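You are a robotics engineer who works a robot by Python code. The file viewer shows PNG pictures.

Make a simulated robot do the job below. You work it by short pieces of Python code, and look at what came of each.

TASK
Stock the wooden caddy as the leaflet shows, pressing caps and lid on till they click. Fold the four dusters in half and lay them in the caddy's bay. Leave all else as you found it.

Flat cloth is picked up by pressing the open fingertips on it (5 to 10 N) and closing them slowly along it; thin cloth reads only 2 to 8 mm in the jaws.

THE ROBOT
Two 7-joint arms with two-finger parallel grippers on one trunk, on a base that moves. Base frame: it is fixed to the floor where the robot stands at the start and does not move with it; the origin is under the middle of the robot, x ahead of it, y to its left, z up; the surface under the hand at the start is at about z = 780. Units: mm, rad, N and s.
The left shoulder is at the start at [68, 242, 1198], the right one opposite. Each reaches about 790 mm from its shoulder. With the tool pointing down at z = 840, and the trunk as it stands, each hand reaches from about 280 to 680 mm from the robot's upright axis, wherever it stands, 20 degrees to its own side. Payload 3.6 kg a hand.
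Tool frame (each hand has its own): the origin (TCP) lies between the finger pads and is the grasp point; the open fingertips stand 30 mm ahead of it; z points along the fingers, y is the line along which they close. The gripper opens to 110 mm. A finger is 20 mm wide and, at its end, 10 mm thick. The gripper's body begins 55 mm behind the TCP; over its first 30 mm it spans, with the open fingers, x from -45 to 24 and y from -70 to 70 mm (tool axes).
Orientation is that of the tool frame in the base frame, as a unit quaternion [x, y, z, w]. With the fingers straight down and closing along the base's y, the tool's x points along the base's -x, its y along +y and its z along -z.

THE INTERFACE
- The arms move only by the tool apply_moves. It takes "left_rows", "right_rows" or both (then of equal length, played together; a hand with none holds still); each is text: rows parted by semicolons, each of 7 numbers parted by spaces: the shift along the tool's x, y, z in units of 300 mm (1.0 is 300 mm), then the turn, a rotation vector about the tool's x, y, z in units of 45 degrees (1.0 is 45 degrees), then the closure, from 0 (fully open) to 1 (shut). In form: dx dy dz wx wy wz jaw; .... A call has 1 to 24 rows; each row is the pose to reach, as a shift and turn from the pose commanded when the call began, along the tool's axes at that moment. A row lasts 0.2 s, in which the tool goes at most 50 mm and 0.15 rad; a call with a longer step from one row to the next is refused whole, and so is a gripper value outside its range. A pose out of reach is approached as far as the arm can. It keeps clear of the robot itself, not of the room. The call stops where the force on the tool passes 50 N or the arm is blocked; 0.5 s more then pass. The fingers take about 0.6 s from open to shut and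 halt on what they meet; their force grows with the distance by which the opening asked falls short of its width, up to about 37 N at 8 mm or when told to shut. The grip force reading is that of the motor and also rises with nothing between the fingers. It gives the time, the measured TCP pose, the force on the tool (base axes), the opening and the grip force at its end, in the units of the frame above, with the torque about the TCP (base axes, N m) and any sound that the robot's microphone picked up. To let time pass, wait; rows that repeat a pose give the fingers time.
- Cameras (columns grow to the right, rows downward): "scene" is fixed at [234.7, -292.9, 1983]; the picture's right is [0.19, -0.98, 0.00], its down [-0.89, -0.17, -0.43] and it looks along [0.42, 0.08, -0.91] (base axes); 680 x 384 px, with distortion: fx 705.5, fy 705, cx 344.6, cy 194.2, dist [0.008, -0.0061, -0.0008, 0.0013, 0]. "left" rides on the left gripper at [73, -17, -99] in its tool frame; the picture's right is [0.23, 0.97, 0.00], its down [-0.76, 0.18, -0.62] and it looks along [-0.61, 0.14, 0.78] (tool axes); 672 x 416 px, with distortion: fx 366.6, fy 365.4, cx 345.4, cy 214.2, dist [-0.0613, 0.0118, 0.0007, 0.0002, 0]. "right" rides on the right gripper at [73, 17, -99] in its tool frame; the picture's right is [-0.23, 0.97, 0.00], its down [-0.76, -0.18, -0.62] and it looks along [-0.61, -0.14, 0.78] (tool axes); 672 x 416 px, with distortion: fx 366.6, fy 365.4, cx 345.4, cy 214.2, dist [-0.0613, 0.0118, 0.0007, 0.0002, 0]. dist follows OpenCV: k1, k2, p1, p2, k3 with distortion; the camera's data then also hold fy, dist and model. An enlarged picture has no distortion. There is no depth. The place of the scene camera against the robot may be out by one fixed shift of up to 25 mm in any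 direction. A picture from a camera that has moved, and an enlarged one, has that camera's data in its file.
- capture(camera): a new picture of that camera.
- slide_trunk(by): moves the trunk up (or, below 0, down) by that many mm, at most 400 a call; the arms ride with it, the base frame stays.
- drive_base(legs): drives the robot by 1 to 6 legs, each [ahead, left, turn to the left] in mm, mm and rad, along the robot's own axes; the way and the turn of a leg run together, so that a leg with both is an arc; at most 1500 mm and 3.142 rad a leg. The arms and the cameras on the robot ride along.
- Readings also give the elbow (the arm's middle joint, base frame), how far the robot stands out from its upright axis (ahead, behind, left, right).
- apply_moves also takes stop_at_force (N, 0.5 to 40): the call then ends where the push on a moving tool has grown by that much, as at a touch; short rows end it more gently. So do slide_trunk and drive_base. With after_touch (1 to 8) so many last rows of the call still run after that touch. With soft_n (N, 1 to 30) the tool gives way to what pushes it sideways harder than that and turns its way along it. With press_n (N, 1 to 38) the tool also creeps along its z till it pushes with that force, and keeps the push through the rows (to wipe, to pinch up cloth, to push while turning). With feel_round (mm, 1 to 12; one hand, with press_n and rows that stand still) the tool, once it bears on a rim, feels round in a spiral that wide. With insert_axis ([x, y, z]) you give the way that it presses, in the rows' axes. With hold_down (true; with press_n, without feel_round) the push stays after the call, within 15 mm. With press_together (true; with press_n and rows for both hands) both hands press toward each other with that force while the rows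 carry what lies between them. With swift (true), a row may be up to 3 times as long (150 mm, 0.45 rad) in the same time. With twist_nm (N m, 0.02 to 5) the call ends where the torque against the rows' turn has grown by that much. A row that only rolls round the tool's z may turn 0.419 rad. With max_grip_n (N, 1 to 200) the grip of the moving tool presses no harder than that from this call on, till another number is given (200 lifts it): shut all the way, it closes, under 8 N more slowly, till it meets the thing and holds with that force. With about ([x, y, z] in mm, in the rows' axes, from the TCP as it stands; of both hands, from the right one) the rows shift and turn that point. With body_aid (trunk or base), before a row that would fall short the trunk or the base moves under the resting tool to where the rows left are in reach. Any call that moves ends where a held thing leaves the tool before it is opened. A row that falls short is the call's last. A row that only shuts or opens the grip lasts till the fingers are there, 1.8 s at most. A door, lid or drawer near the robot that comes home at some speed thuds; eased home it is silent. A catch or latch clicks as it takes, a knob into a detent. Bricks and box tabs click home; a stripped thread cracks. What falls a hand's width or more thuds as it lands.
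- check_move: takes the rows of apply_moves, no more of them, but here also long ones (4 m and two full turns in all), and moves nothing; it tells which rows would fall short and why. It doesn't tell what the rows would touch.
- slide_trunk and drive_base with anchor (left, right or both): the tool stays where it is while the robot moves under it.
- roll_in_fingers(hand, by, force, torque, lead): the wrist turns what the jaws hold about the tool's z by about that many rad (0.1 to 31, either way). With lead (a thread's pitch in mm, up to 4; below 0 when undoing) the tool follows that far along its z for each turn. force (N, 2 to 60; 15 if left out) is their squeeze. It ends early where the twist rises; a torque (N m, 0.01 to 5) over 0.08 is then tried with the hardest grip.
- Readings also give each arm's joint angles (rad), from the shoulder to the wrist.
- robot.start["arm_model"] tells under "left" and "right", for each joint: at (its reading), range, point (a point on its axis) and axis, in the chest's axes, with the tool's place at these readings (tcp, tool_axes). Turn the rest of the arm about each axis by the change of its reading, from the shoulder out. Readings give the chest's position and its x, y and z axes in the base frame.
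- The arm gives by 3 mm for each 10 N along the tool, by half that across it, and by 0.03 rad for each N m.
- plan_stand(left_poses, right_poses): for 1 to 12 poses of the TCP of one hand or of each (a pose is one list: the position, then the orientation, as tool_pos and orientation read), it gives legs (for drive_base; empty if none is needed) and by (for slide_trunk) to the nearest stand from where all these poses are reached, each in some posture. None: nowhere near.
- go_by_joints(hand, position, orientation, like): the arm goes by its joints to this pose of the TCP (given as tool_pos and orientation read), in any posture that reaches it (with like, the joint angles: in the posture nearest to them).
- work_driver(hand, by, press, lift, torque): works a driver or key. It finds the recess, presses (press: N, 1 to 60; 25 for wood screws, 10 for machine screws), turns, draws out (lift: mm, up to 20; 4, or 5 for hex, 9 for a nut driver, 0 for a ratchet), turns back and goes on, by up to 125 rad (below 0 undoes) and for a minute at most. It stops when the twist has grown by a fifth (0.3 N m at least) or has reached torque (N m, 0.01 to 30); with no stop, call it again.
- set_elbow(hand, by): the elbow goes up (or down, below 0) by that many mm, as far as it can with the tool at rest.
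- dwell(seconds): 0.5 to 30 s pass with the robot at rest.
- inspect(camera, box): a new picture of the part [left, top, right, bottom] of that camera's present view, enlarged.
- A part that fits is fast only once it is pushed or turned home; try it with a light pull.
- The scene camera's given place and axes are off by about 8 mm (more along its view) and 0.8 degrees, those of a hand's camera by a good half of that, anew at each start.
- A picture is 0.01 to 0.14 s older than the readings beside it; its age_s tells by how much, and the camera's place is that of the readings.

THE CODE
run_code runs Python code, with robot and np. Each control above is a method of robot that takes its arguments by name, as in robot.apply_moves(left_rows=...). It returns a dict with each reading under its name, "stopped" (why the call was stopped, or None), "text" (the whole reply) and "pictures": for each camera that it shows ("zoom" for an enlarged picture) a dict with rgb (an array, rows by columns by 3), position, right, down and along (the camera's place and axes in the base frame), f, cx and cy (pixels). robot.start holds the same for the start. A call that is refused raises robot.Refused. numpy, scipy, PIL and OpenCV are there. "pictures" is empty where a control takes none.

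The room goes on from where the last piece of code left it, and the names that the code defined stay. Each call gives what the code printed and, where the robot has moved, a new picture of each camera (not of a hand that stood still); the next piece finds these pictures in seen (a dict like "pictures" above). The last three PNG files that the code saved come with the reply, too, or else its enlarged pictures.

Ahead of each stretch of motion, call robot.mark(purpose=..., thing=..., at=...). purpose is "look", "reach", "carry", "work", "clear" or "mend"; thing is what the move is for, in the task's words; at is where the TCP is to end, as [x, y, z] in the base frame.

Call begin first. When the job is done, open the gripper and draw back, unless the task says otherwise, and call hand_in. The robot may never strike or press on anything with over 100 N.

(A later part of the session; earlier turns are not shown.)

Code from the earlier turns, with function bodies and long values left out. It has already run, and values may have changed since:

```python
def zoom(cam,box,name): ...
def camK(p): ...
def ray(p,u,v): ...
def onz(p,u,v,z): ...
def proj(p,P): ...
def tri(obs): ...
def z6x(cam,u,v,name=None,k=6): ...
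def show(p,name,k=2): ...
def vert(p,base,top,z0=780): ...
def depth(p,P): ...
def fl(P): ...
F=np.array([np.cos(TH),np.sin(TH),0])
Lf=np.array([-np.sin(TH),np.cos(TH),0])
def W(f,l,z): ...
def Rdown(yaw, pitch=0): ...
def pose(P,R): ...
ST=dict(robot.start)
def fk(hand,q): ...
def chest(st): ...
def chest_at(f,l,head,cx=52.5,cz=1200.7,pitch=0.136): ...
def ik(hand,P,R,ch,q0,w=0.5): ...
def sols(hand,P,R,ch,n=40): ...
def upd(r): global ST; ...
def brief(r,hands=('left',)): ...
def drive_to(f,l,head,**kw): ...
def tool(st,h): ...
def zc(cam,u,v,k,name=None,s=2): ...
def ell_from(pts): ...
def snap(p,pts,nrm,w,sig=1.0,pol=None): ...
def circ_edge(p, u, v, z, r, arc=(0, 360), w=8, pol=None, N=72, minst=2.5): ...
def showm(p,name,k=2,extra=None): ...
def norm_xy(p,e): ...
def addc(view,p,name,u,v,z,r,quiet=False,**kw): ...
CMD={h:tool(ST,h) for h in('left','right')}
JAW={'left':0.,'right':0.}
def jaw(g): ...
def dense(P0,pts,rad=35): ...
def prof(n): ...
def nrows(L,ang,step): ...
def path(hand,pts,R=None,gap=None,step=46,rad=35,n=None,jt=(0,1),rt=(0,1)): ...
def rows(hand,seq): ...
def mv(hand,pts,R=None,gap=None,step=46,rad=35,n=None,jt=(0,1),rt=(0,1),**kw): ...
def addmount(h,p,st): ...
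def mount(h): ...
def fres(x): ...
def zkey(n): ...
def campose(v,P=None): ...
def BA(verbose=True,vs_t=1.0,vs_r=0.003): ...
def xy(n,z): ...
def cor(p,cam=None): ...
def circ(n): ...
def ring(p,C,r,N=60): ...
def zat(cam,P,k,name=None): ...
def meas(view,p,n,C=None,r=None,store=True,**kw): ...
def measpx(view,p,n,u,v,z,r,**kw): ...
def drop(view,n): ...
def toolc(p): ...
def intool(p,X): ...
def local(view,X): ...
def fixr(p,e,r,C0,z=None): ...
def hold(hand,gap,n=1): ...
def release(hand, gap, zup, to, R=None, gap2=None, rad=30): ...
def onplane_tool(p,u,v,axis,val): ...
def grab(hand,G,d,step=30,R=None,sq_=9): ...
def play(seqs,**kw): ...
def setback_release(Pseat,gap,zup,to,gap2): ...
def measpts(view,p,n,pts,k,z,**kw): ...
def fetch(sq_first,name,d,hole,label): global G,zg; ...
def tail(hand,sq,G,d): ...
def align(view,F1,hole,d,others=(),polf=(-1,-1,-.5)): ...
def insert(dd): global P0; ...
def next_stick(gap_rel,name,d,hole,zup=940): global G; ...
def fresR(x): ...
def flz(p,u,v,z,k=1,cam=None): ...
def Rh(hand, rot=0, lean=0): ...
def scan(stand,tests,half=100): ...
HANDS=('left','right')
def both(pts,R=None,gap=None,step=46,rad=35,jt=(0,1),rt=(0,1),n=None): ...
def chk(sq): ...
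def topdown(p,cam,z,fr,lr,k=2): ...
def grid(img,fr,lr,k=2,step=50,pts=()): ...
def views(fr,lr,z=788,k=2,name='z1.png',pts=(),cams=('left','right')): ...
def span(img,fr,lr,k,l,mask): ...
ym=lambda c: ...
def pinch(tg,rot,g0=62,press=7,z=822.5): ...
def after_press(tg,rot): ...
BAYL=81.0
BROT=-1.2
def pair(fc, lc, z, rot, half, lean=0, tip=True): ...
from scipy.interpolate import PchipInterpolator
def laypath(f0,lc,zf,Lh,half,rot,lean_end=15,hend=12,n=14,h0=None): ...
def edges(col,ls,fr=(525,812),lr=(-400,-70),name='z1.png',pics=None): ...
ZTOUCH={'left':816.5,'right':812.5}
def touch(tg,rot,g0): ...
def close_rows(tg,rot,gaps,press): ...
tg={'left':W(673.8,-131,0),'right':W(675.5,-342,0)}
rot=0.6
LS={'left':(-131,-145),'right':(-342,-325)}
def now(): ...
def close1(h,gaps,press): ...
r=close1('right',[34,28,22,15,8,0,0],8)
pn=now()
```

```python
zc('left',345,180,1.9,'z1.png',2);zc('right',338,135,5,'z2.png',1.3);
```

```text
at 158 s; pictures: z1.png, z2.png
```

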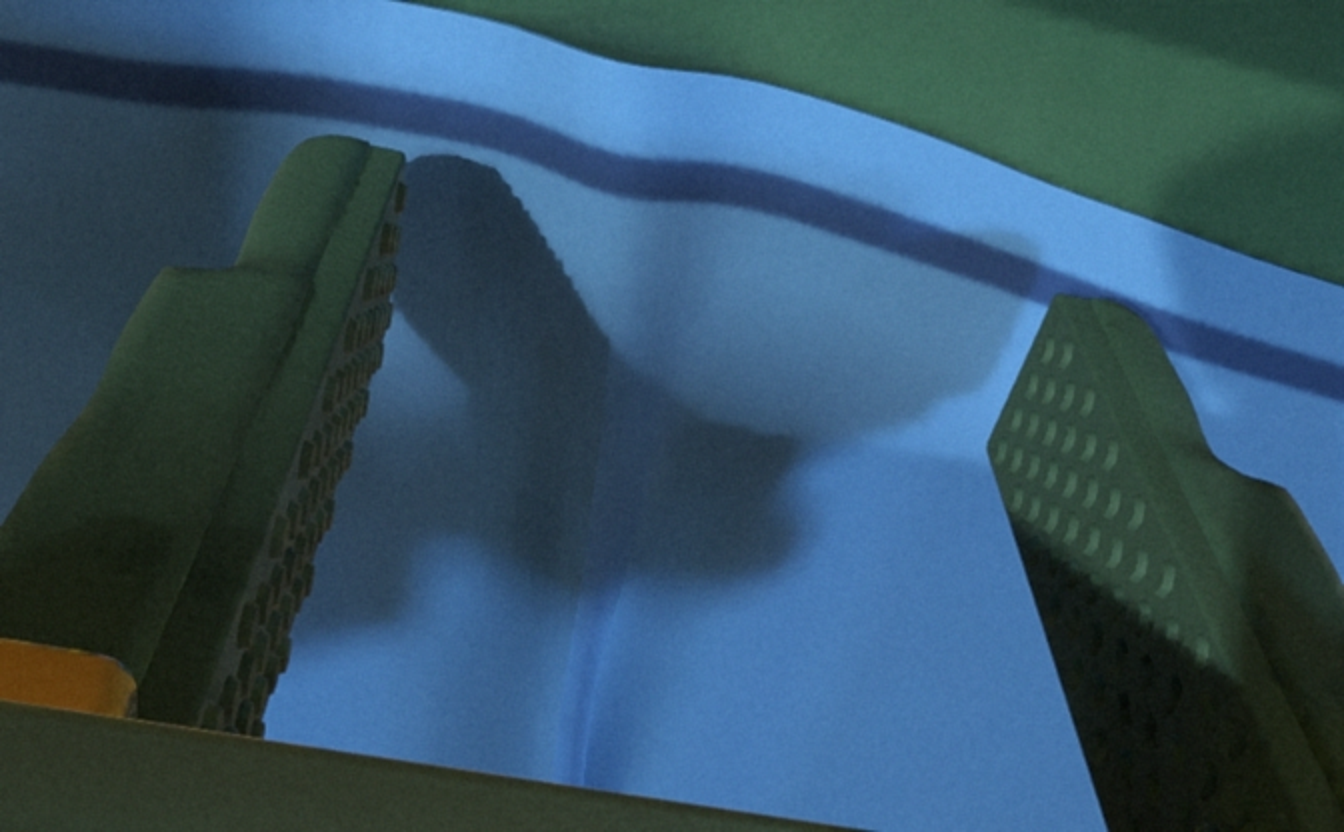

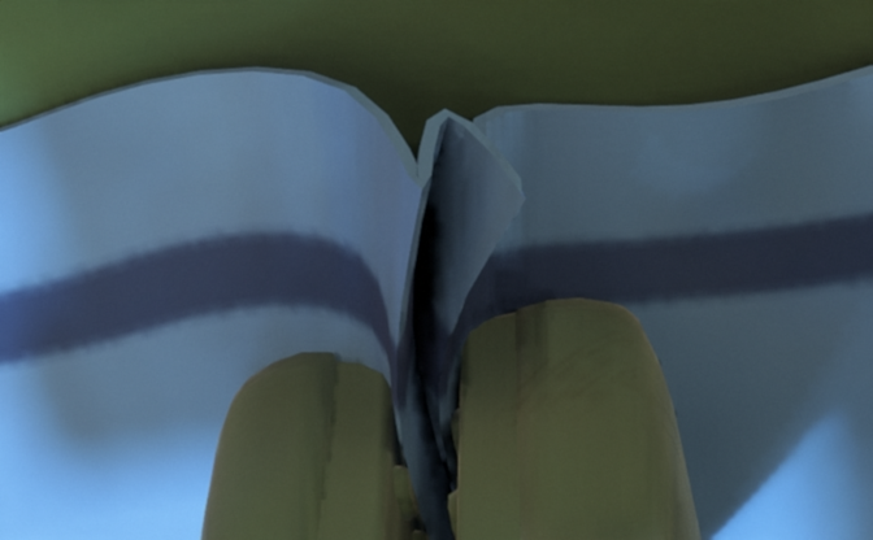

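```python
r=mv('left',[W(676,-134,818)],n=2,quiet=True)
r=close1('left',[64,64,64]+list(np.linspace(64,14,12)[1:])+[7,0,0],9)
pn=now();E1=edges('blue',{'left':(-125,-134,-145),'right':(-342,-325)},pics=pn)
zc('left',365,130,4,'z2.png',1.3);
```

```text
t 165.4 stopped: None
  left pos [ 558.9 -399.5  814.6] fl [ 673.78 -134.11] F [-2.5, 2.6, 10.2] T [0.1, 0.13, 0.02] gap 2.5 grip 37.2 q [1.213, -0.337, -1.576, 0.894, 1.62, -1.688, 0.3]
left -125 near 576.0 far 768.5 mid 672.2 len 192.5
left -134 near 577.5 far 769.0 mid 673.2 len 191.5
left -145 near 579.0 far 770.5 mid 674.8 len 191.5
right -342 near 580.5 far 772.0 mid 676.2 len 191.5
right -325 near 582.0 far 773.0 mid 677.5 len 191.0
at 165 s; pictures: scene, left, z1.png, z2.png
```

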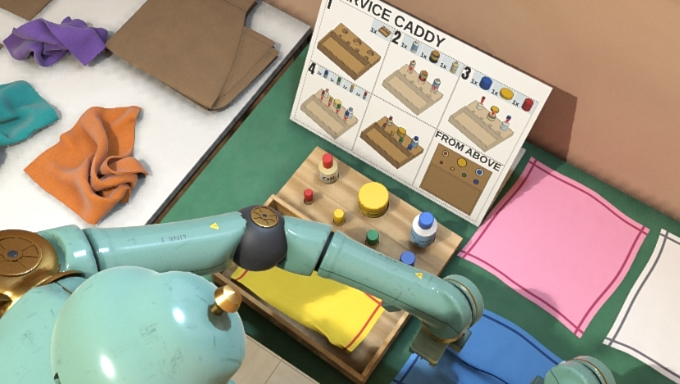

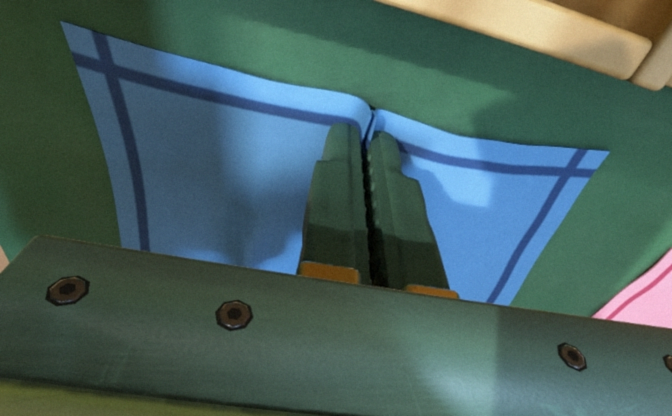

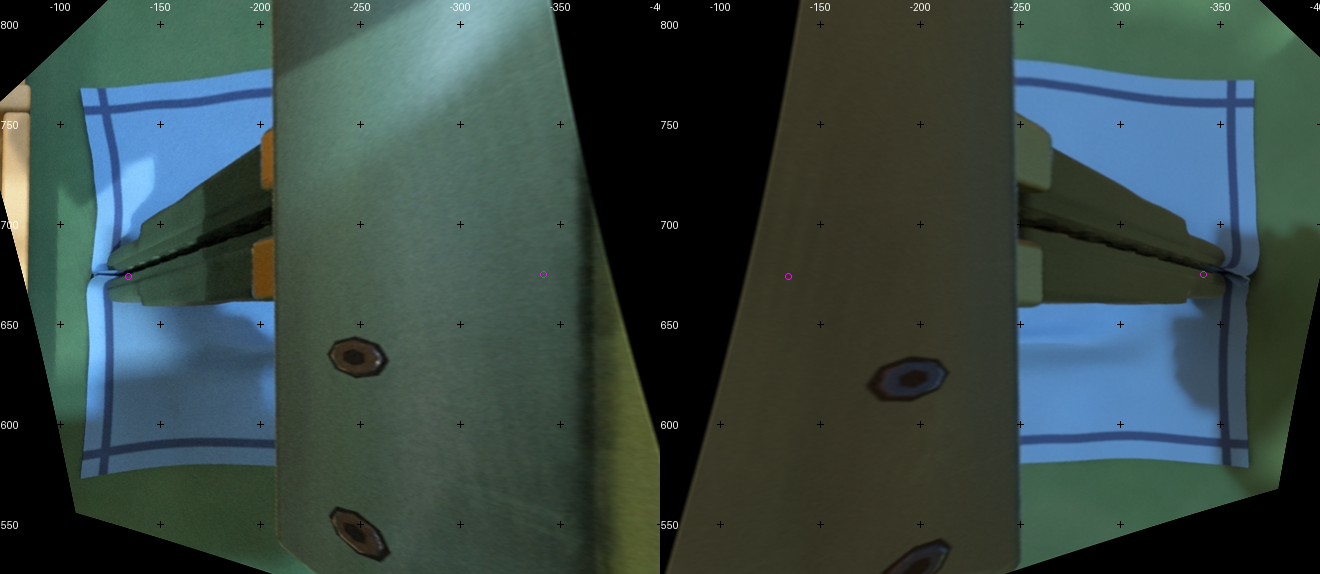

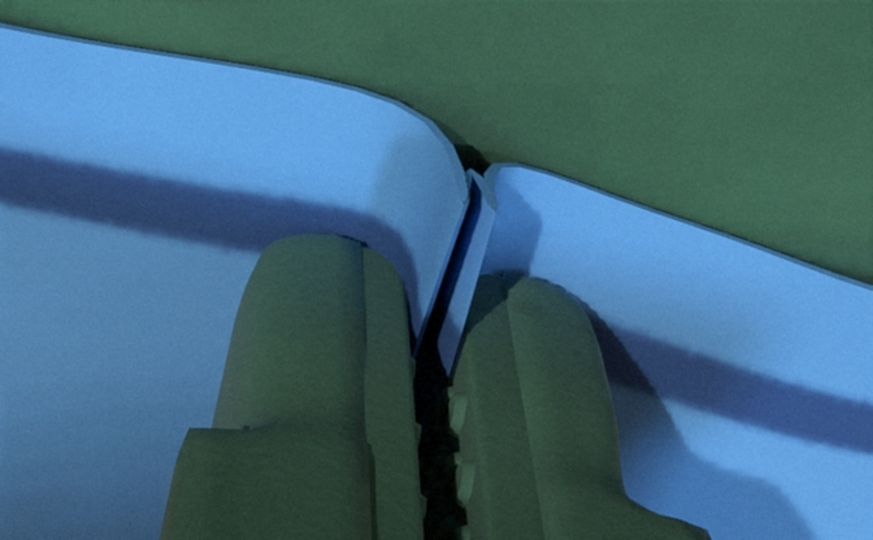

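```python
def cat(a,b): return {h:a[h]+b[h] for h in HANDS}
def lift_carry(Lh,zf,f0=702,lc=BAYL,hov=17):
    PL,PR=CMD['left'][0],CMD['right'][0];half=np.linalg.norm((PL-PR)[:2])/2-1.0
    zc_=837+Lh+22
    mid=fl((PL+PR)/2);d=fl(PL-PR);rot0=np.degrees(np.arctan2(-d[0],d[1]))
    U=pair(mid[0],mid[1],zc_+8,rot0,half);A_=pair(f0-12,lc,zc_,BROT,half);B_=pair(f0,lc,zf+Lh+hov,BROT,half)
    sq=both({h:[U[h][0],A_[h][0],B_[h][0]] for h in HANDS},{h:B_[h][1] for h in HANDS},step=34,rad=22,rt=(.3,.85))
    dist=np.array([np.linalg.norm(a[0]-b[0]) for a,b in zip(sq['left'],sq['right'])]);print('spacing',dist.min(),dist.max())
    return sq,half
ZS=795.
sq,half=lift_carry(97,ZS)
if chk(sq):
    robot.mark(purpose='carry',thing='blue duster',at=list(pair(607,BAYL,ZS+16,BROT,half,15)['left'][0]))
    r=play(sq)
    zc('scene',340,255,3.3,'z1.png',2);zc('right',350,90,2.6,'z2.png',1.2);zc('left',360,80,2.6,'z3.png',1.2)
```

```text
spacing 205.4730235182464 207.88321111824663
18 rows: every row is in reach
t 169.6 stopped: None
  left pos [ 716.8 -120.5  938. ] fl [702.88 185.15] F [-0.3, 0.2, 0.1] T [-0.03, -0.01, 0.01] gap 2.5 grip 36.9 q [1.325, 0.731, -1.34, 1.988, 1.979, -2.03, 0.375]
  right pos [ 628.9 -307.6  935.2] fl [699.76 -21.55] F [0.0, -0.2, -0.1] T [0.03, -0.01, 0.01] gap 2.5 grip 21.0 q [1.506, 0.333, -1.562, 1.733, 1.97, -1.873, 0.379]
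   off target [-0.68  1.59 -1.  ] rot [-0.06  0.1   0.08]
   off target [ 0.11  0.43 -0.8 ] rot [ 0.06 -0.1  -0.23]
at 170 s; pictures: scene, right, left, z1.png, z2.png, z3.png
```

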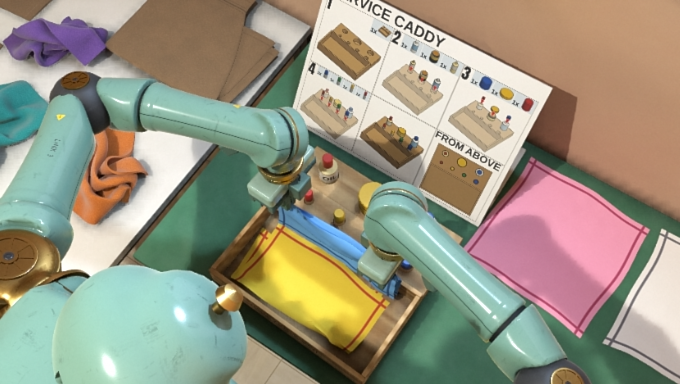

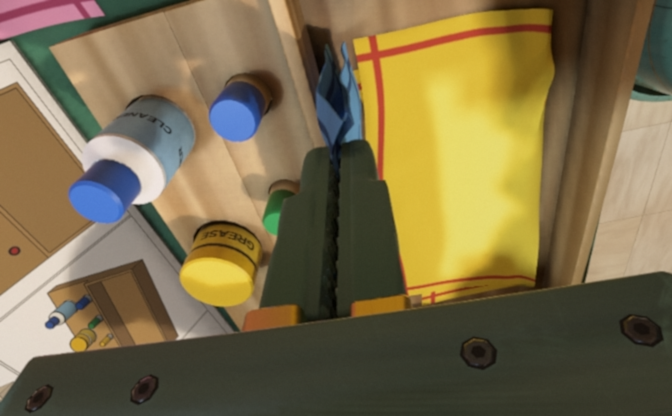

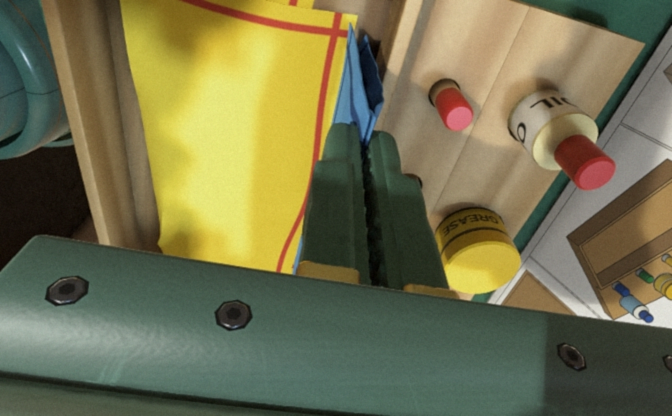

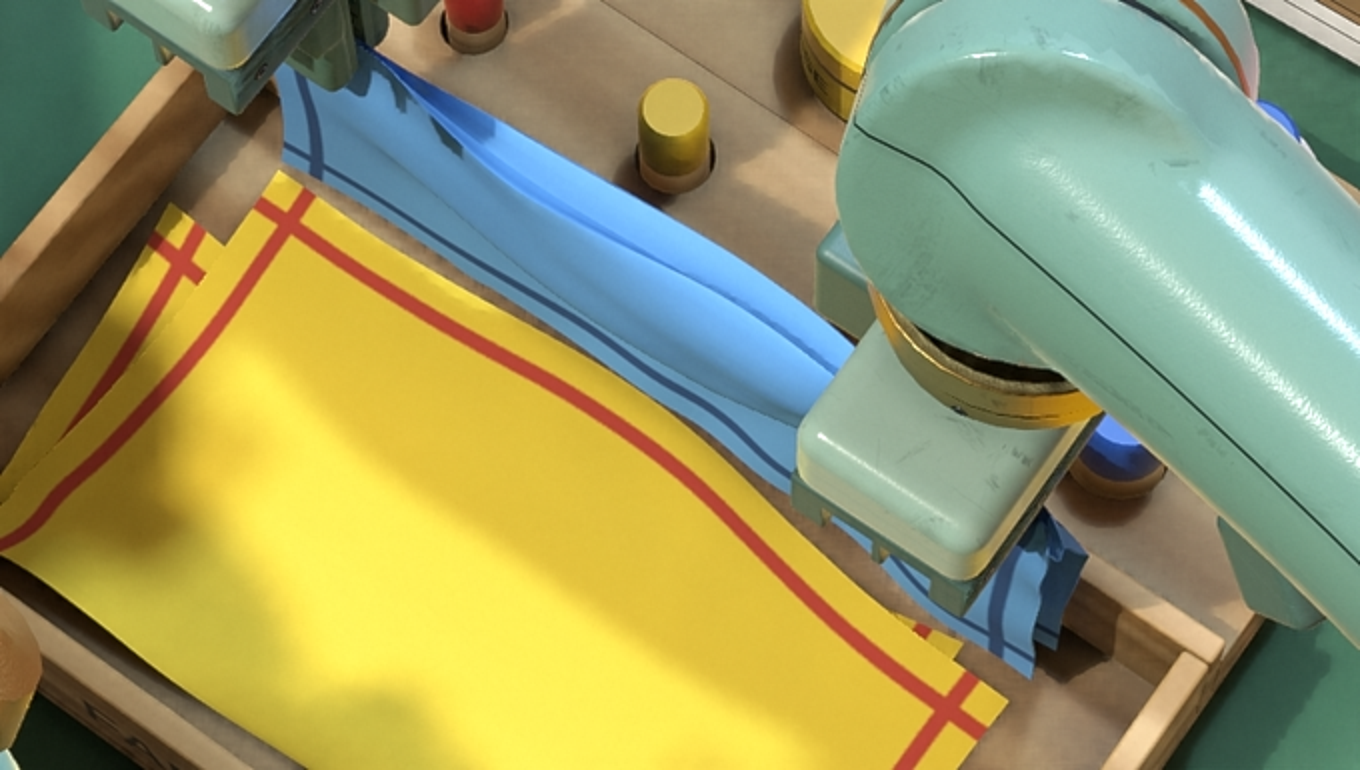

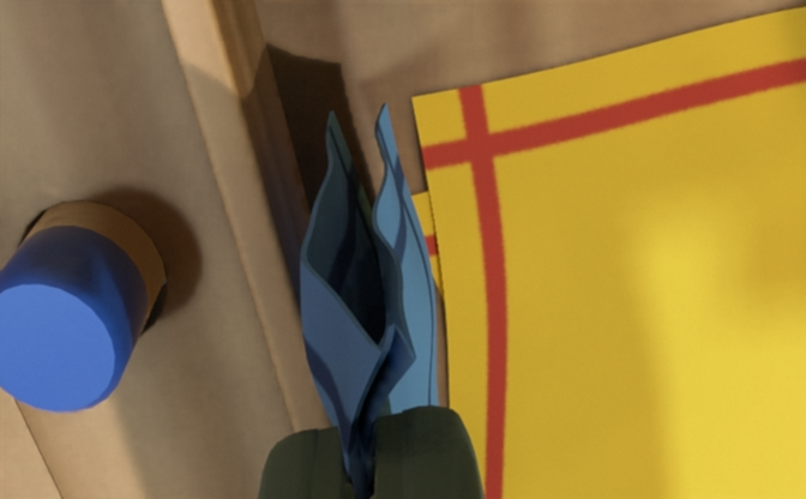

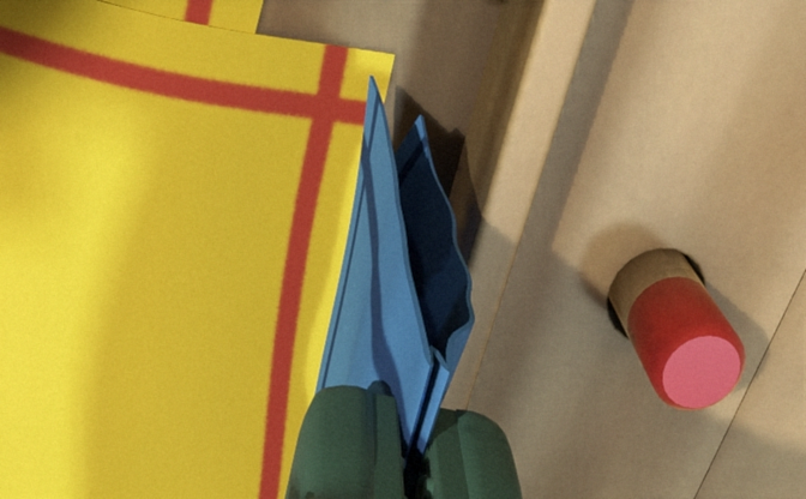

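```python
def laypath(f0,lc,zf,Lh,half,rot,lean_end=10,hend=17,n=14,extra=4):
    k=Lh/105
    keys=np.array([(Lh+17,0),(Lh+4,5),(Lh-9*k,29*k),(Lh-25*k,54*k),(Lh-50*k,79*k),(Lh-72*k,94*k),(hend,Lh-3+extra)],float)
    s=np.r_[0,np.cumsum(np.linalg.norm(np.diff(keys,axis=0),axis=1))];sp=PchipInterpolator(s,keys)
    out={h:[] for h in HANDS}
    for t in prof(n):
        hh,x=sp(t*s[-1]);pp=pair(f0-x,lc,zf+hh,rot,half,lean_end*np.clip((t-.25)/.75,0,1))
        for h in HANDS: out[h].append((pp[h][0],pp[h][1],JAW[h]))
    return out,f0-keys[-1,1],zf+hend
sq,fe,ze=laypath(702,BAYL,ZS,97,half,BROT)
if chk(sq):
    r=play(sq);print(fe,ze)
    zc('scene',325,280,3.2,'z1.png',2);zc('right',250,140,2.4,'z2.png',1.3);zc('left',460,130,2.6,'z3.png',1.3);
```

```text
14 rows: every row is in reach
t 173.3 stopped: None
  left pos [622.1 -77.9 840.6] fl [599.04 185.  ] F [0.2, -0.3, -0.1] T [0.05, 0.09, 0.0] gap 2.5 grip 36.9 q [0.993, 0.801, -1.497, 2.314, 1.351, -1.908, 0.593]
  right pos [ 535.  -265.2  837.7] fl [596.73 -21.54] F [0.1, 0.0, -0.1] T [0.01, 0.02, 0.01] gap 2.5 grip 20.3 q [1.269, 0.382, -1.763, 2.082, 1.438, -1.819, 0.728]
   off target [-1.36  1.62 -0.94] rot [-0.13  0.14  0.15]
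   off target [ 0.22  0.25 -0.84] rot [-0.15 -0.03 -0.1 ]
604.0 812.0
at 173 s; pictures: scene, right, left, z1.png, z2.png, z3.png
```

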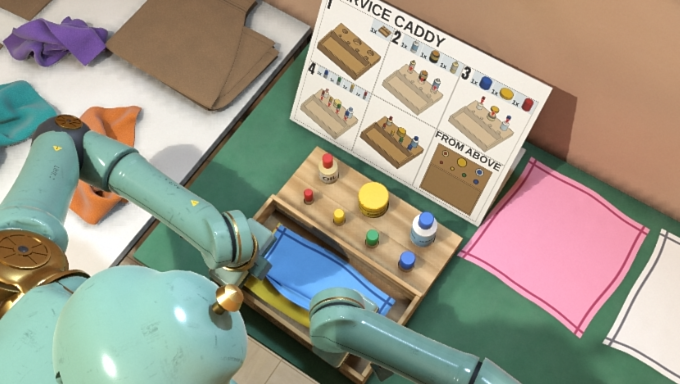

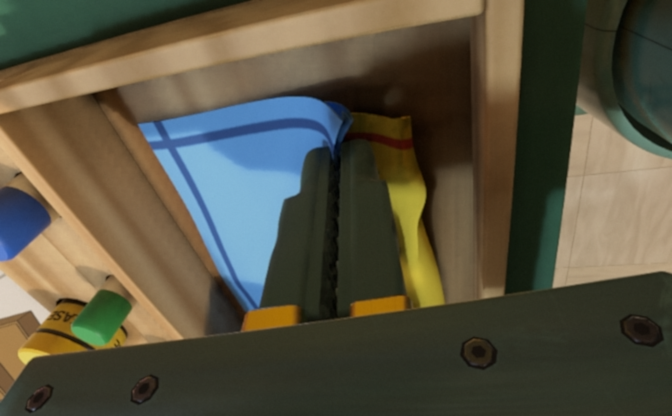

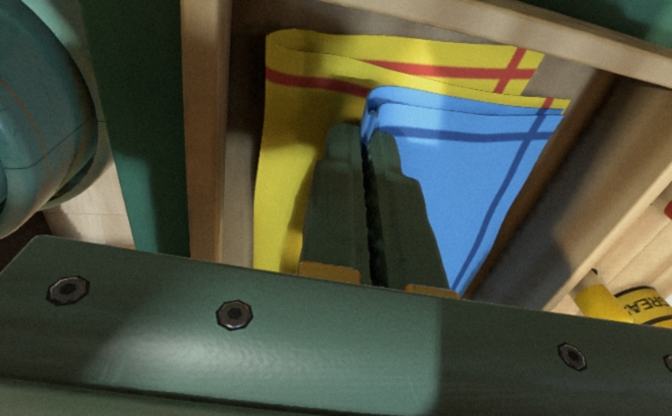

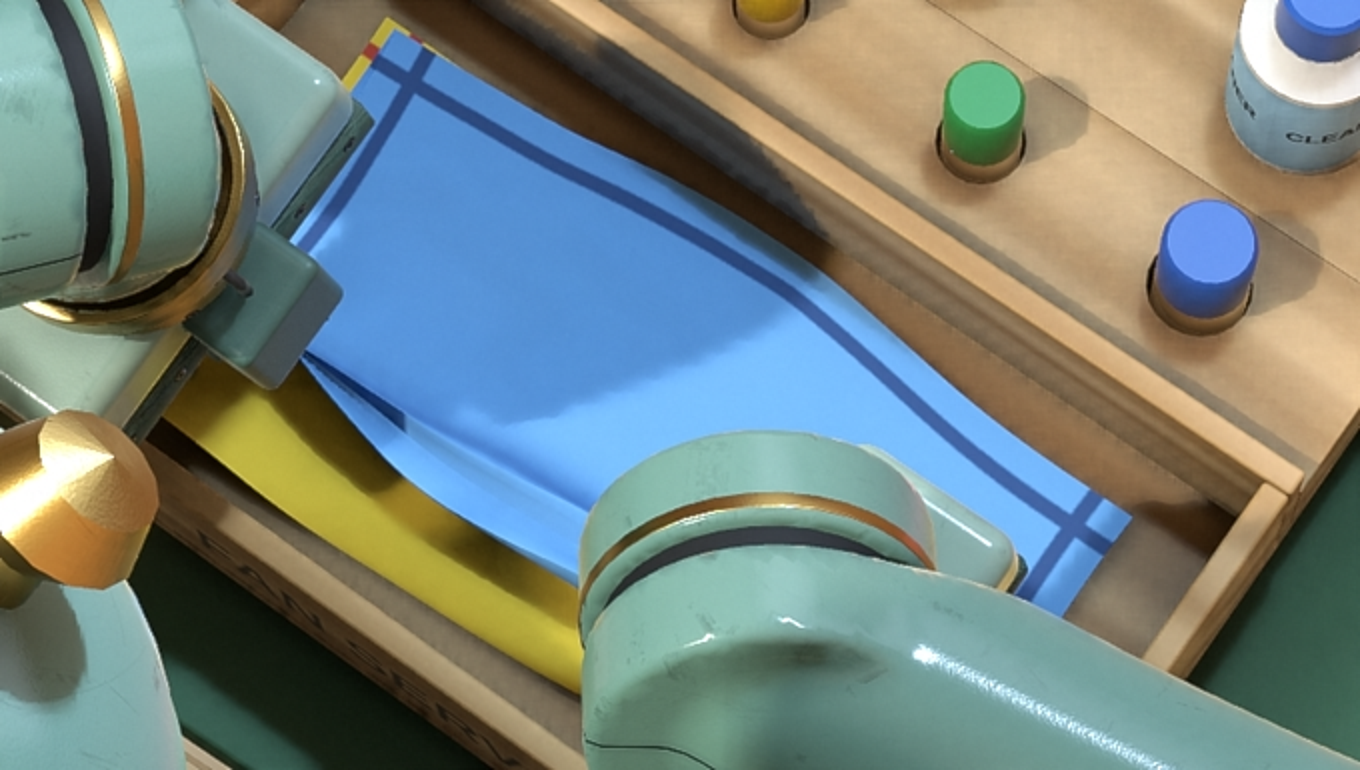

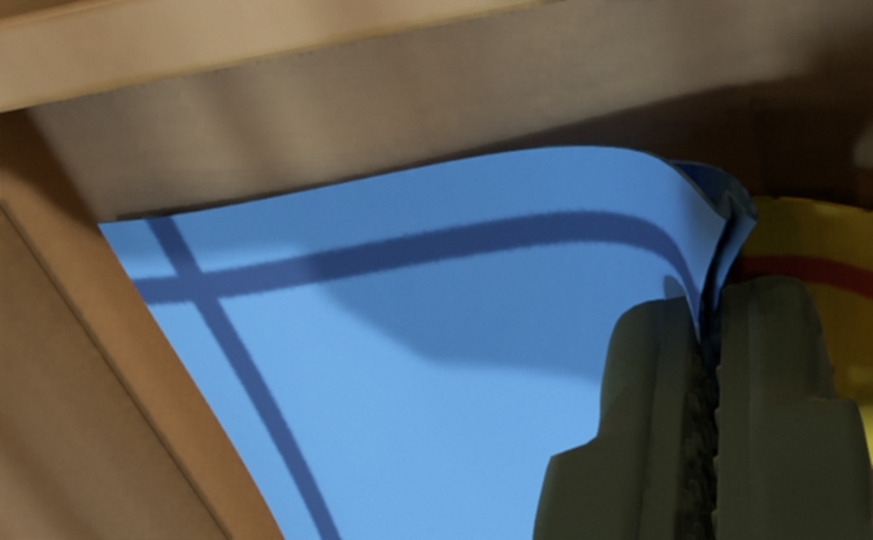

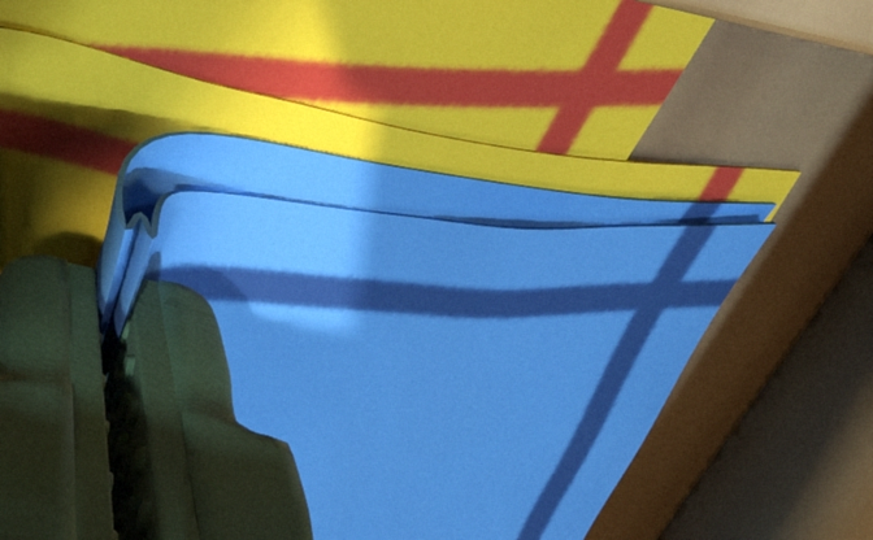

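```python
def let_go(fe,ze,half,lean=10,top=895):
    sq={h:[(CMD[h][0],CMD[h][1],jaw(24))] for h in HANDS}
    for z,g in ((ze+10,26),(ze+32,30),(top-22,40),(top,50)):
        t=(z-ze)/(top-ze);pp=pair(fe+(z-ze)*.15,BAYL,z,BROT,half,lean*(1-t))
        for h in HANDS: sq[h].append((pp[h][0],pp[h][1],jaw(g)))
    return sq
sq=let_go(fe,ze,half)
if chk(sq):
    robot.mark(purpose='clear',thing='blue duster',at=list(sq['left'][-1][0]))
    r=play(sq)
    zc('left',395,70,2.6,'z1.png',1.6);zc('right',315,85,2.6,'z2.png',1.6)
```

```text
5 rows: every row is in reach
t 175.6 stopped: None
  left pos [638.8 -85.9 922.8] fl [617.55 184.59] F [-0.2, 0.0, -0.4] T [0.0, -0.01, -0.01] gap 50.0 grip 0.1 q [1.271, 0.801, -1.422, 2.293, 1.899, -2.007, 0.606]
  right pos [ 551.1 -272.8  920. ] fl [614.54 -21.85] F [0.1, -0.1, 0.0] T [0.02, 0.01, 0.01] gap 49.7 grip 0.1 q [1.484, 0.387, -1.646, 2.054, 1.892, -1.847, 0.644]
   off target [-0.71  0.99 -2.2 ] rot [-0.25 -0.03  0.02]
   off target [ 0.28  0.02 -2.  ] rot [-0.07 -0.32 -0.33]
at 176 s; pictures: scene, right, left, z1.png, z2.png
```

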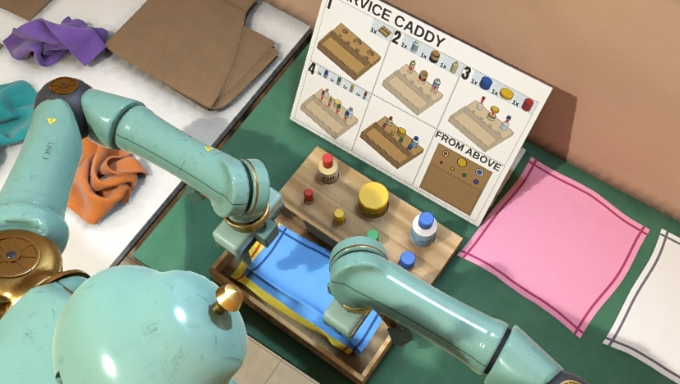

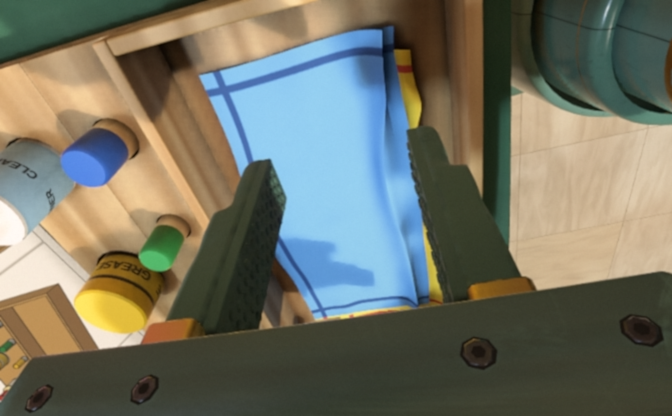

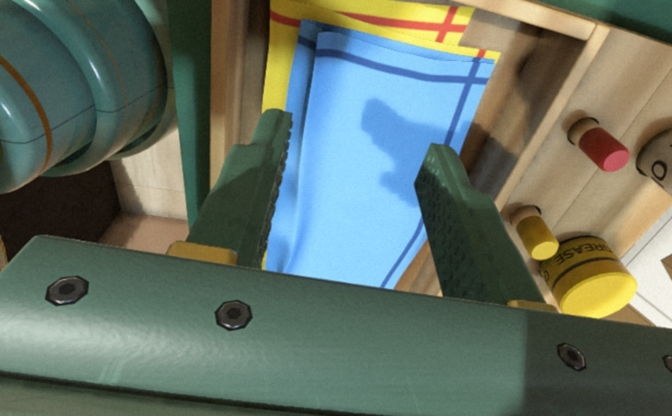

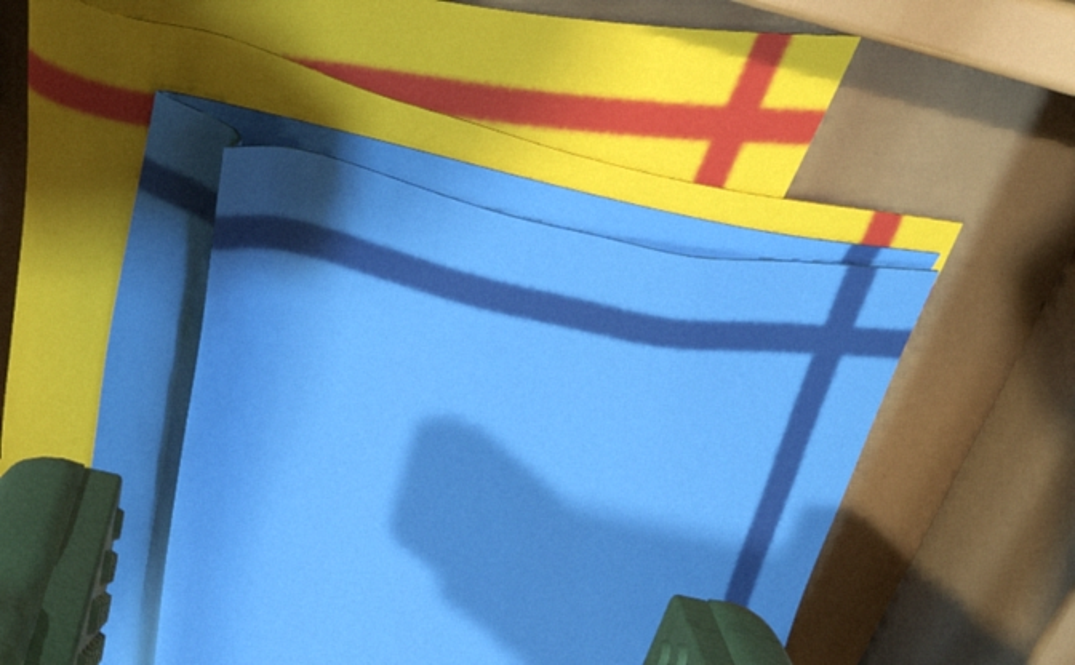

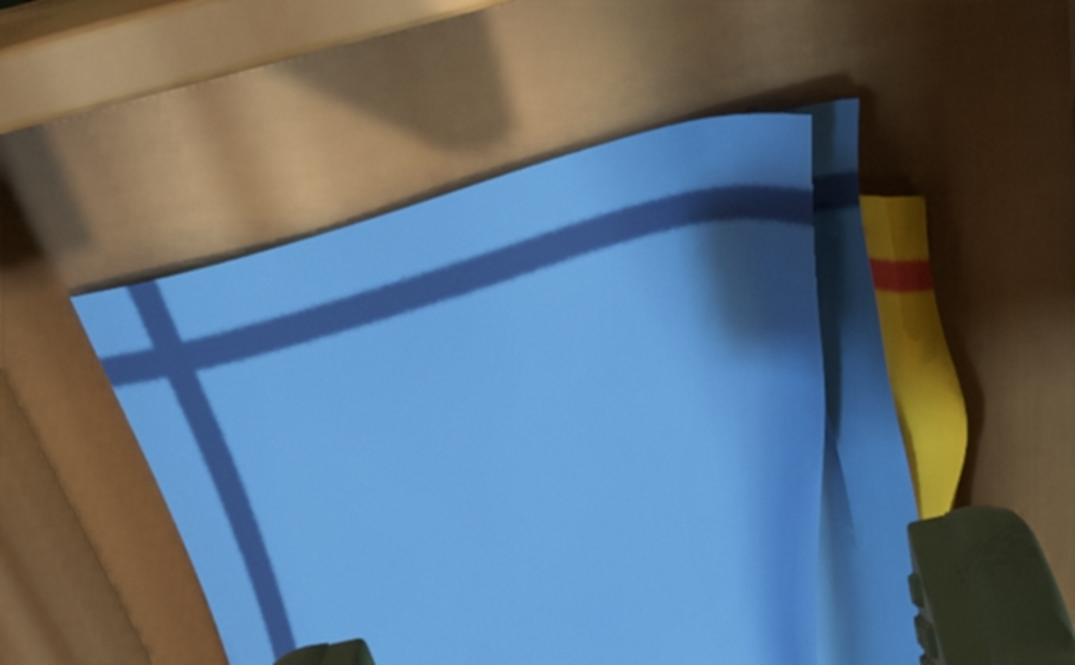

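```python
Lz=zc('left',395,70,2.6);Rz=zc('right',315,85,2.6);Sz=zc('scene',275,262,6,'z1.png',2)
Rf=seen['right'];Rf['cam']='right';Rz2=zc('right',380,300,4,'z2.png',1.5)
```

```text
at 176 s; pictures: z1.png, z2.png
```

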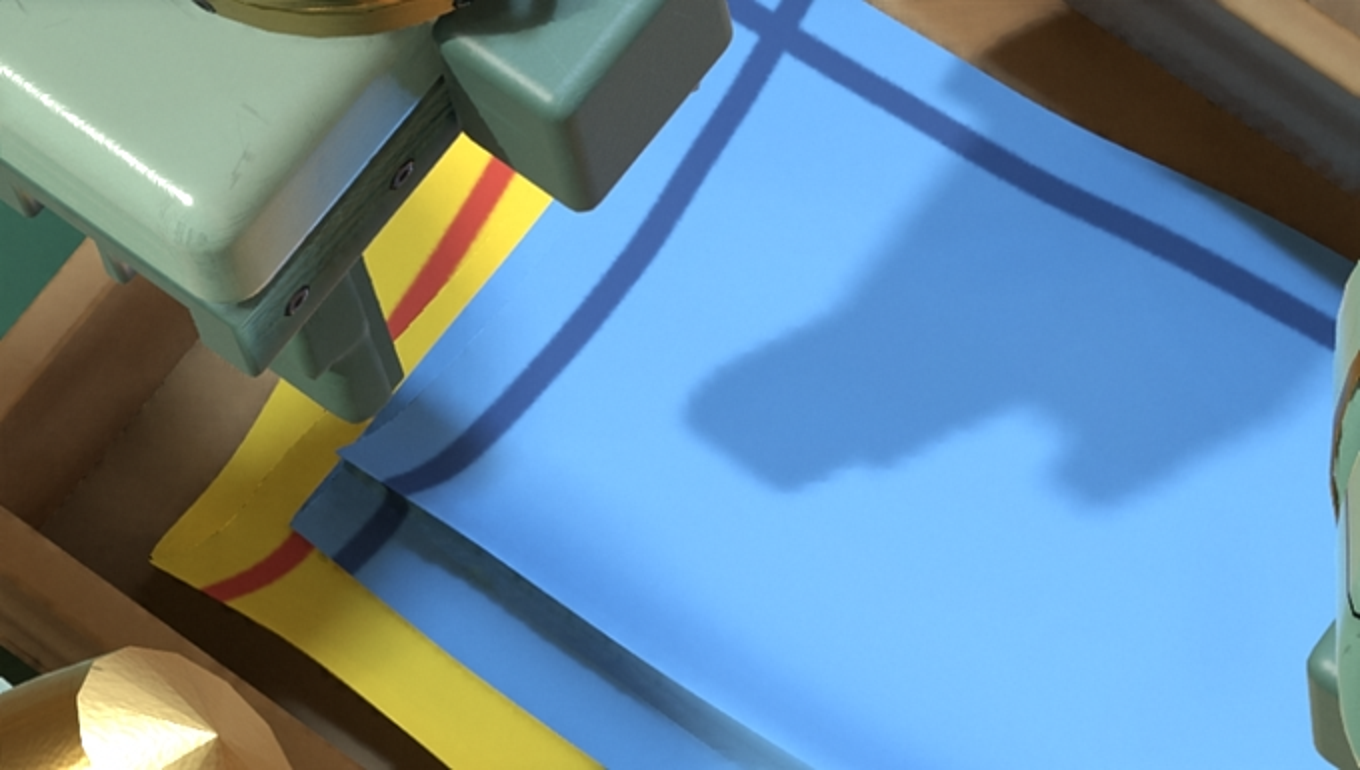

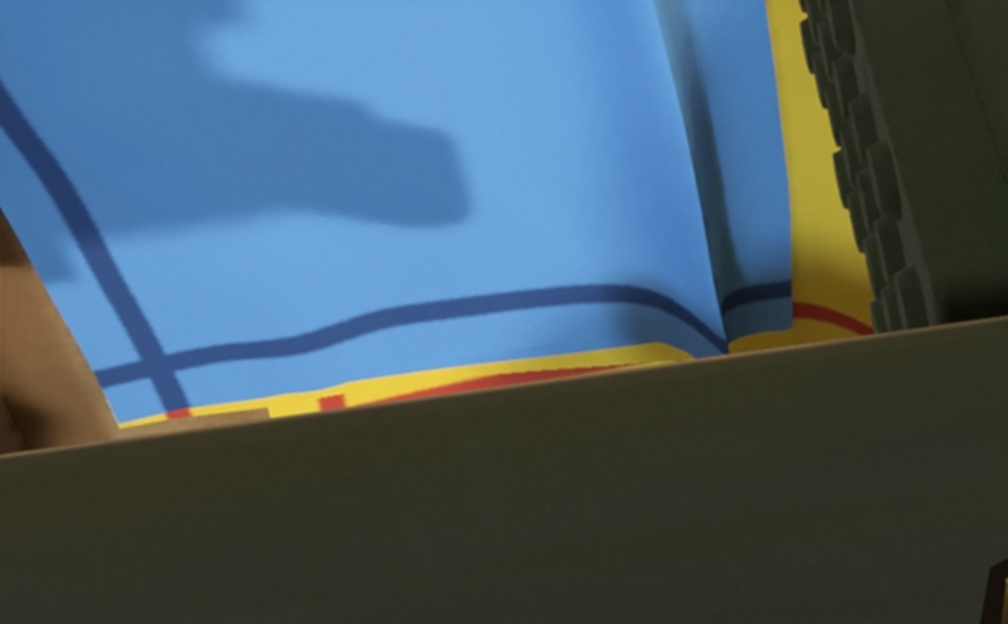

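```python
for n,a,b in (('blue upper ridge',(225,148),(338,453)),('blue lower ridge',(157,92),(292,523)),('blue cross',(832,338),(778,37))):
    X,e=tri([(cor(Lz),a[0]/1.6,a[1]/1.6),(cor(Sz),b[0]/2,b[1]/2)]);print(n,fl(X),X[2],e)
X,e=tri([(cor(Lz),832/1.6,338/1.6),(cor(Rz2),158/1.5,365/1.5)]);print('cross L/R',fl(X),X[2],e)
Sp=zc('scene',560,245,2.2,'z1.png',2)
print('pink',[flz(Sp,u,v,788,2) for u,v in ((381,430),(640,565),(928,785))])
for f,g,lean in ((868,36,0),(868,36,10),(862,30,0)):
    q,e,el=ik('right',W(f,-217,812),Rh('right',-2,0),chest(ST),ST['right_joint angles']);print(q,e,fl(el),el[2])
q,e,el=ik('right',W(868,-402,812),Rh('right',0,0),chest(ST),ST['right_joint angles']);print('white',q,e,fl(el),el[2])
```

```text
blue upper ridge [595.24 202.98] 805.5265140096832 [0.1, 0.1]
blue lower ridge [585.   205.49] 794.452711197936 [0.0, 0.0]
blue cross [688.3  193.06] 794.612313317567 [1.1, 1.1]
cross L/R [692.49 192.08] 790.8406305388229 [1.4, 1.4]
pink [array([831.2, -87.5]), array([ 840.4, -201.7]), array([ 825.4, -335.9])]
[ 1.35  0.24 -1.49  0.58  1.83 -1.51 -0.82] 0.012108229058194767 [ 596.69 -264.24] 1091.4741684480903
[ 1.35  0.24 -1.49  0.58  1.83 -1.51 -0.82] 0.012108229058194767 [ 596.69 -264.24] 1091.4741684480903
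[ 1.34  0.28 -1.49  0.66  1.81 -1.52 -0.77] 0.0092752943745882 [ 592.85 -277.24] 1090.1712639519817
white [ 1.38  0.36 -1.65  0.19  2.1  -1.42 -1.41] 19.915292572192055 [ 588.86 -299.75] 1099.0997018522542
at 176 s; pictures: z1.png
```

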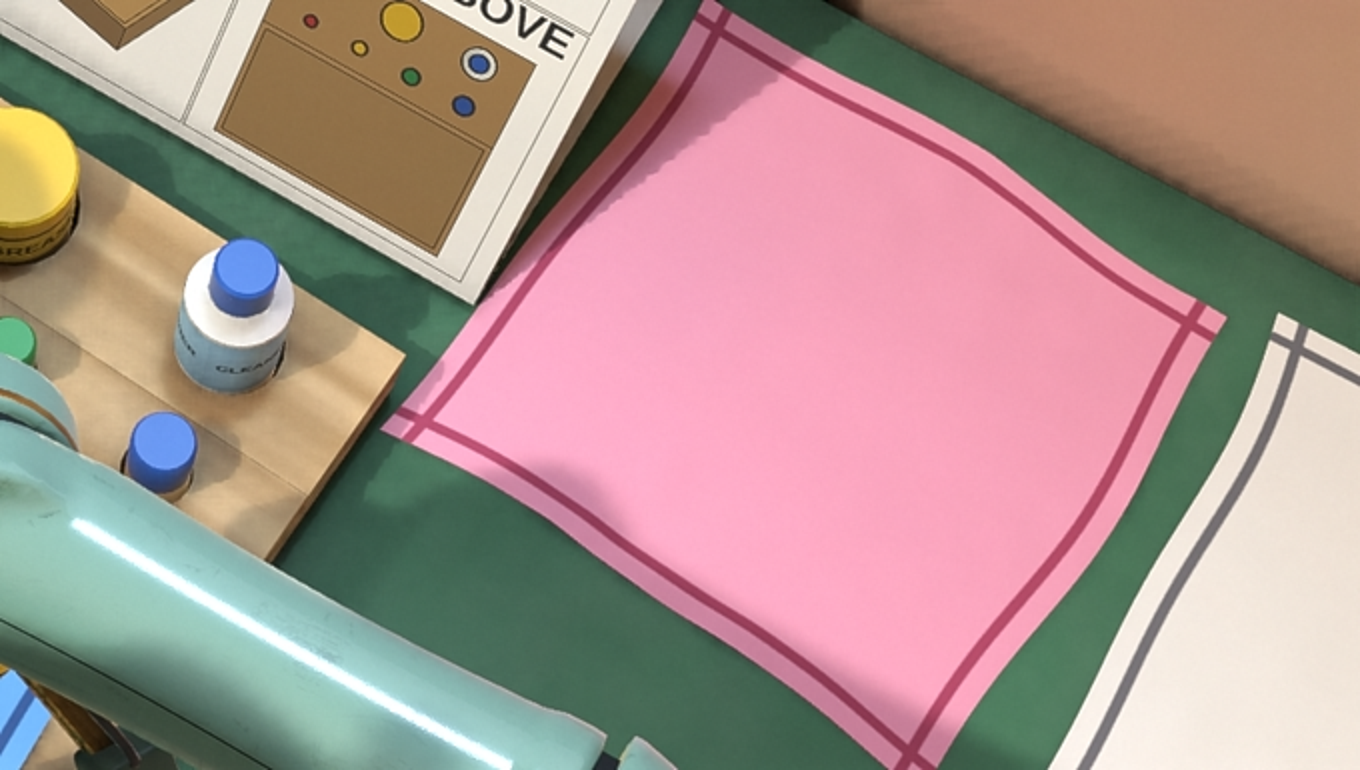

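```python
RR=Rh('right',-1.5)
sq={'right':path('right',[W(680,-130,915),W(872,-218,870),W(873,-218,817)],RR,30,rad=35)}
if chk(sq):
    robot.mark(purpose='reach',thing='pink duster',at=list(W(873,-218,813)))
    r=play(sq)
```

```text
11 rows: every row is in reach
t 179.0 stopped: None
  right pos [ 705.8 -557.9  816.3] fl [ 872.85 -218.03] F [-0.1, 0.0, 0.0] T [0.01, -0.02, 0.0] gap 29.2 grip 0.1 q [1.318, 0.216, -1.339, 0.538, 1.714, -1.566, -0.84]
   off target [-0.14  0.04 -0.7 ] rot [ 0.02 -0.26 -0.03]
at 179 s; pictures: scene, right
```

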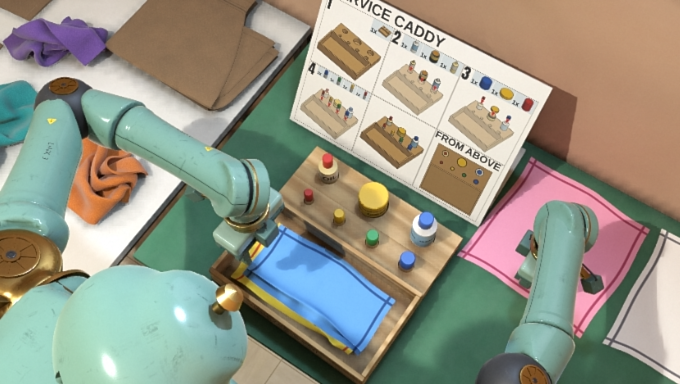

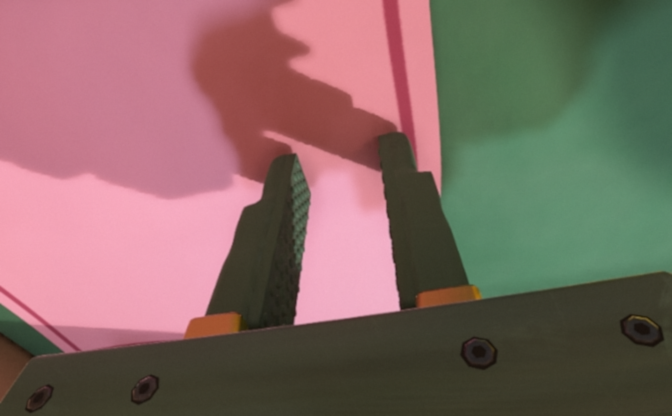

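```python
P=CMD['right'][0]
robot.mark(purpose='carry',thing='pink duster',at=list(W(590,-235,812)))
sq={'right':hold('right',30,2)+path('right',[W(830,-223,P[2]),W(590,-235,P[2])],Rh('right',0),step=27,rad=20)}
if chk(sq): r=play(sq,press_n=5)
```

```text
15 rows: every row is in reach
t 182.4 stopped: None
  right pos [ 443.  -457.4  810.6] fl [ 591.98 -234.57] F [3.6, -1.6, 5.5] T [-0.09, -0.16, 0.02] gap 29.5 grip 2.0 q [1.009, 1.045, -1.473, 2.121, 1.459, -1.576, -0.049]
   off target [ 1.98 -0.43 -6.4 ] rot [-0.14 -0.63 -0.04]
at 182 s; pictures: scene, right
```

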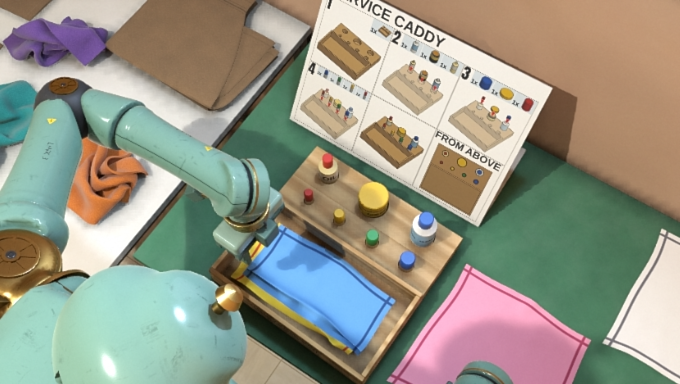

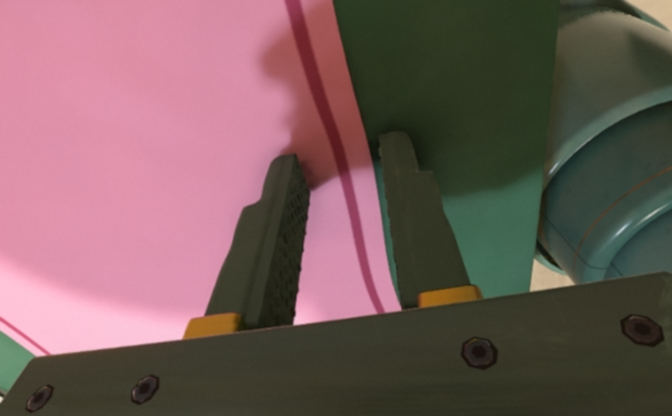

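```python
Ss=seen['scene'];cs=[flz(Ss,u,v,788,1,'scene') for u,v in ((468,264),(590,341),(388,381))];print(cs)
CMD['right']=(np.r_[sq['right'][-1][0][:2],ST['right_tool_pos'][2]-1.6],Rh('right',0))
pts={'left':[W(670,-20,925),W(698,-124,880)],'right':[W(592,-235,860),W(700,-336,877)]}
sq=both(pts,{h:Rh(h,0) for h in HANDS},56,rad=30,jt=(.3,.9))
print(np.array([np.linalg.norm((a[0]-b[0])[:2]) for a,b in zip(sq['left'],sq['right'])]))
if chk(sq):
    robot.mark(purpose='reach',thing='pink duster',at=list(W(698,-124,815)))
    r=play(sq)
    pn=now();E0=edges('pink',{'left':(-112,-124,-140,-155),'right':(-350,-336,-320,-305)},fr=(545,850),pics=pn)
```

```text
[array([ 827.9, -111.8]), array([ 825.4, -351.2]), array([ 575.5, -106.6])]
[404.87 373.16 338.98 311.8  285.16 259.67 236.79 219.86 212.01]
9 rows: every row is in reach
t 184.9 stopped: None
  left pos [ 584.3 -399.1  878.5] fl [ 696.77 -123.29] F [0.0, 0.2, 0.0] T [-0.03, 0.02, 0.0] gap 56.2 grip 0.0 q [1.276, -0.276, -1.414, 1.021, 1.693, -1.913, 0.38]
  right pos [ 499.5 -594.3  875.9] fl [ 699.81 -336.1 ] F [0.1, -0.1, -0.3] T [0.02, 0.0, 0.0] gap 56.9 grip 0.0 q [1.208, 1.066, -1.337, 1.731, 1.813, -1.689, -0.469]
   off target [-0.83  1.15 -1.5 ] rot [-0.22  0.13 -0.1 ]
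   off target [-0.21 -0.01 -1.1 ] rot [-0.22  0.13 -0.1 ]
left -112 near 579.0 far 827.5 mid 703.2 len 248.5
left -124 near 581.5 far 826.5 mid 704.0 len 245.0
left -140 near 584.0 far 826.5 mid 705.2 len 242.5
left -155 near 586.0 far 827.0 mid 706.5 len 241.0
right -350 near 578.0 far 827.0 mid 702.5 len 249.0
right -336 near 579.5 far 826.0 mid 702.8 len 246.5
right -320 near 582.0 far 825.5 mid 703.8 len 243.5
right -305 near 583.5 far 826.5 mid 705.0 len 243.0
at 185 s; pictures: scene, right, left, z1.png
```

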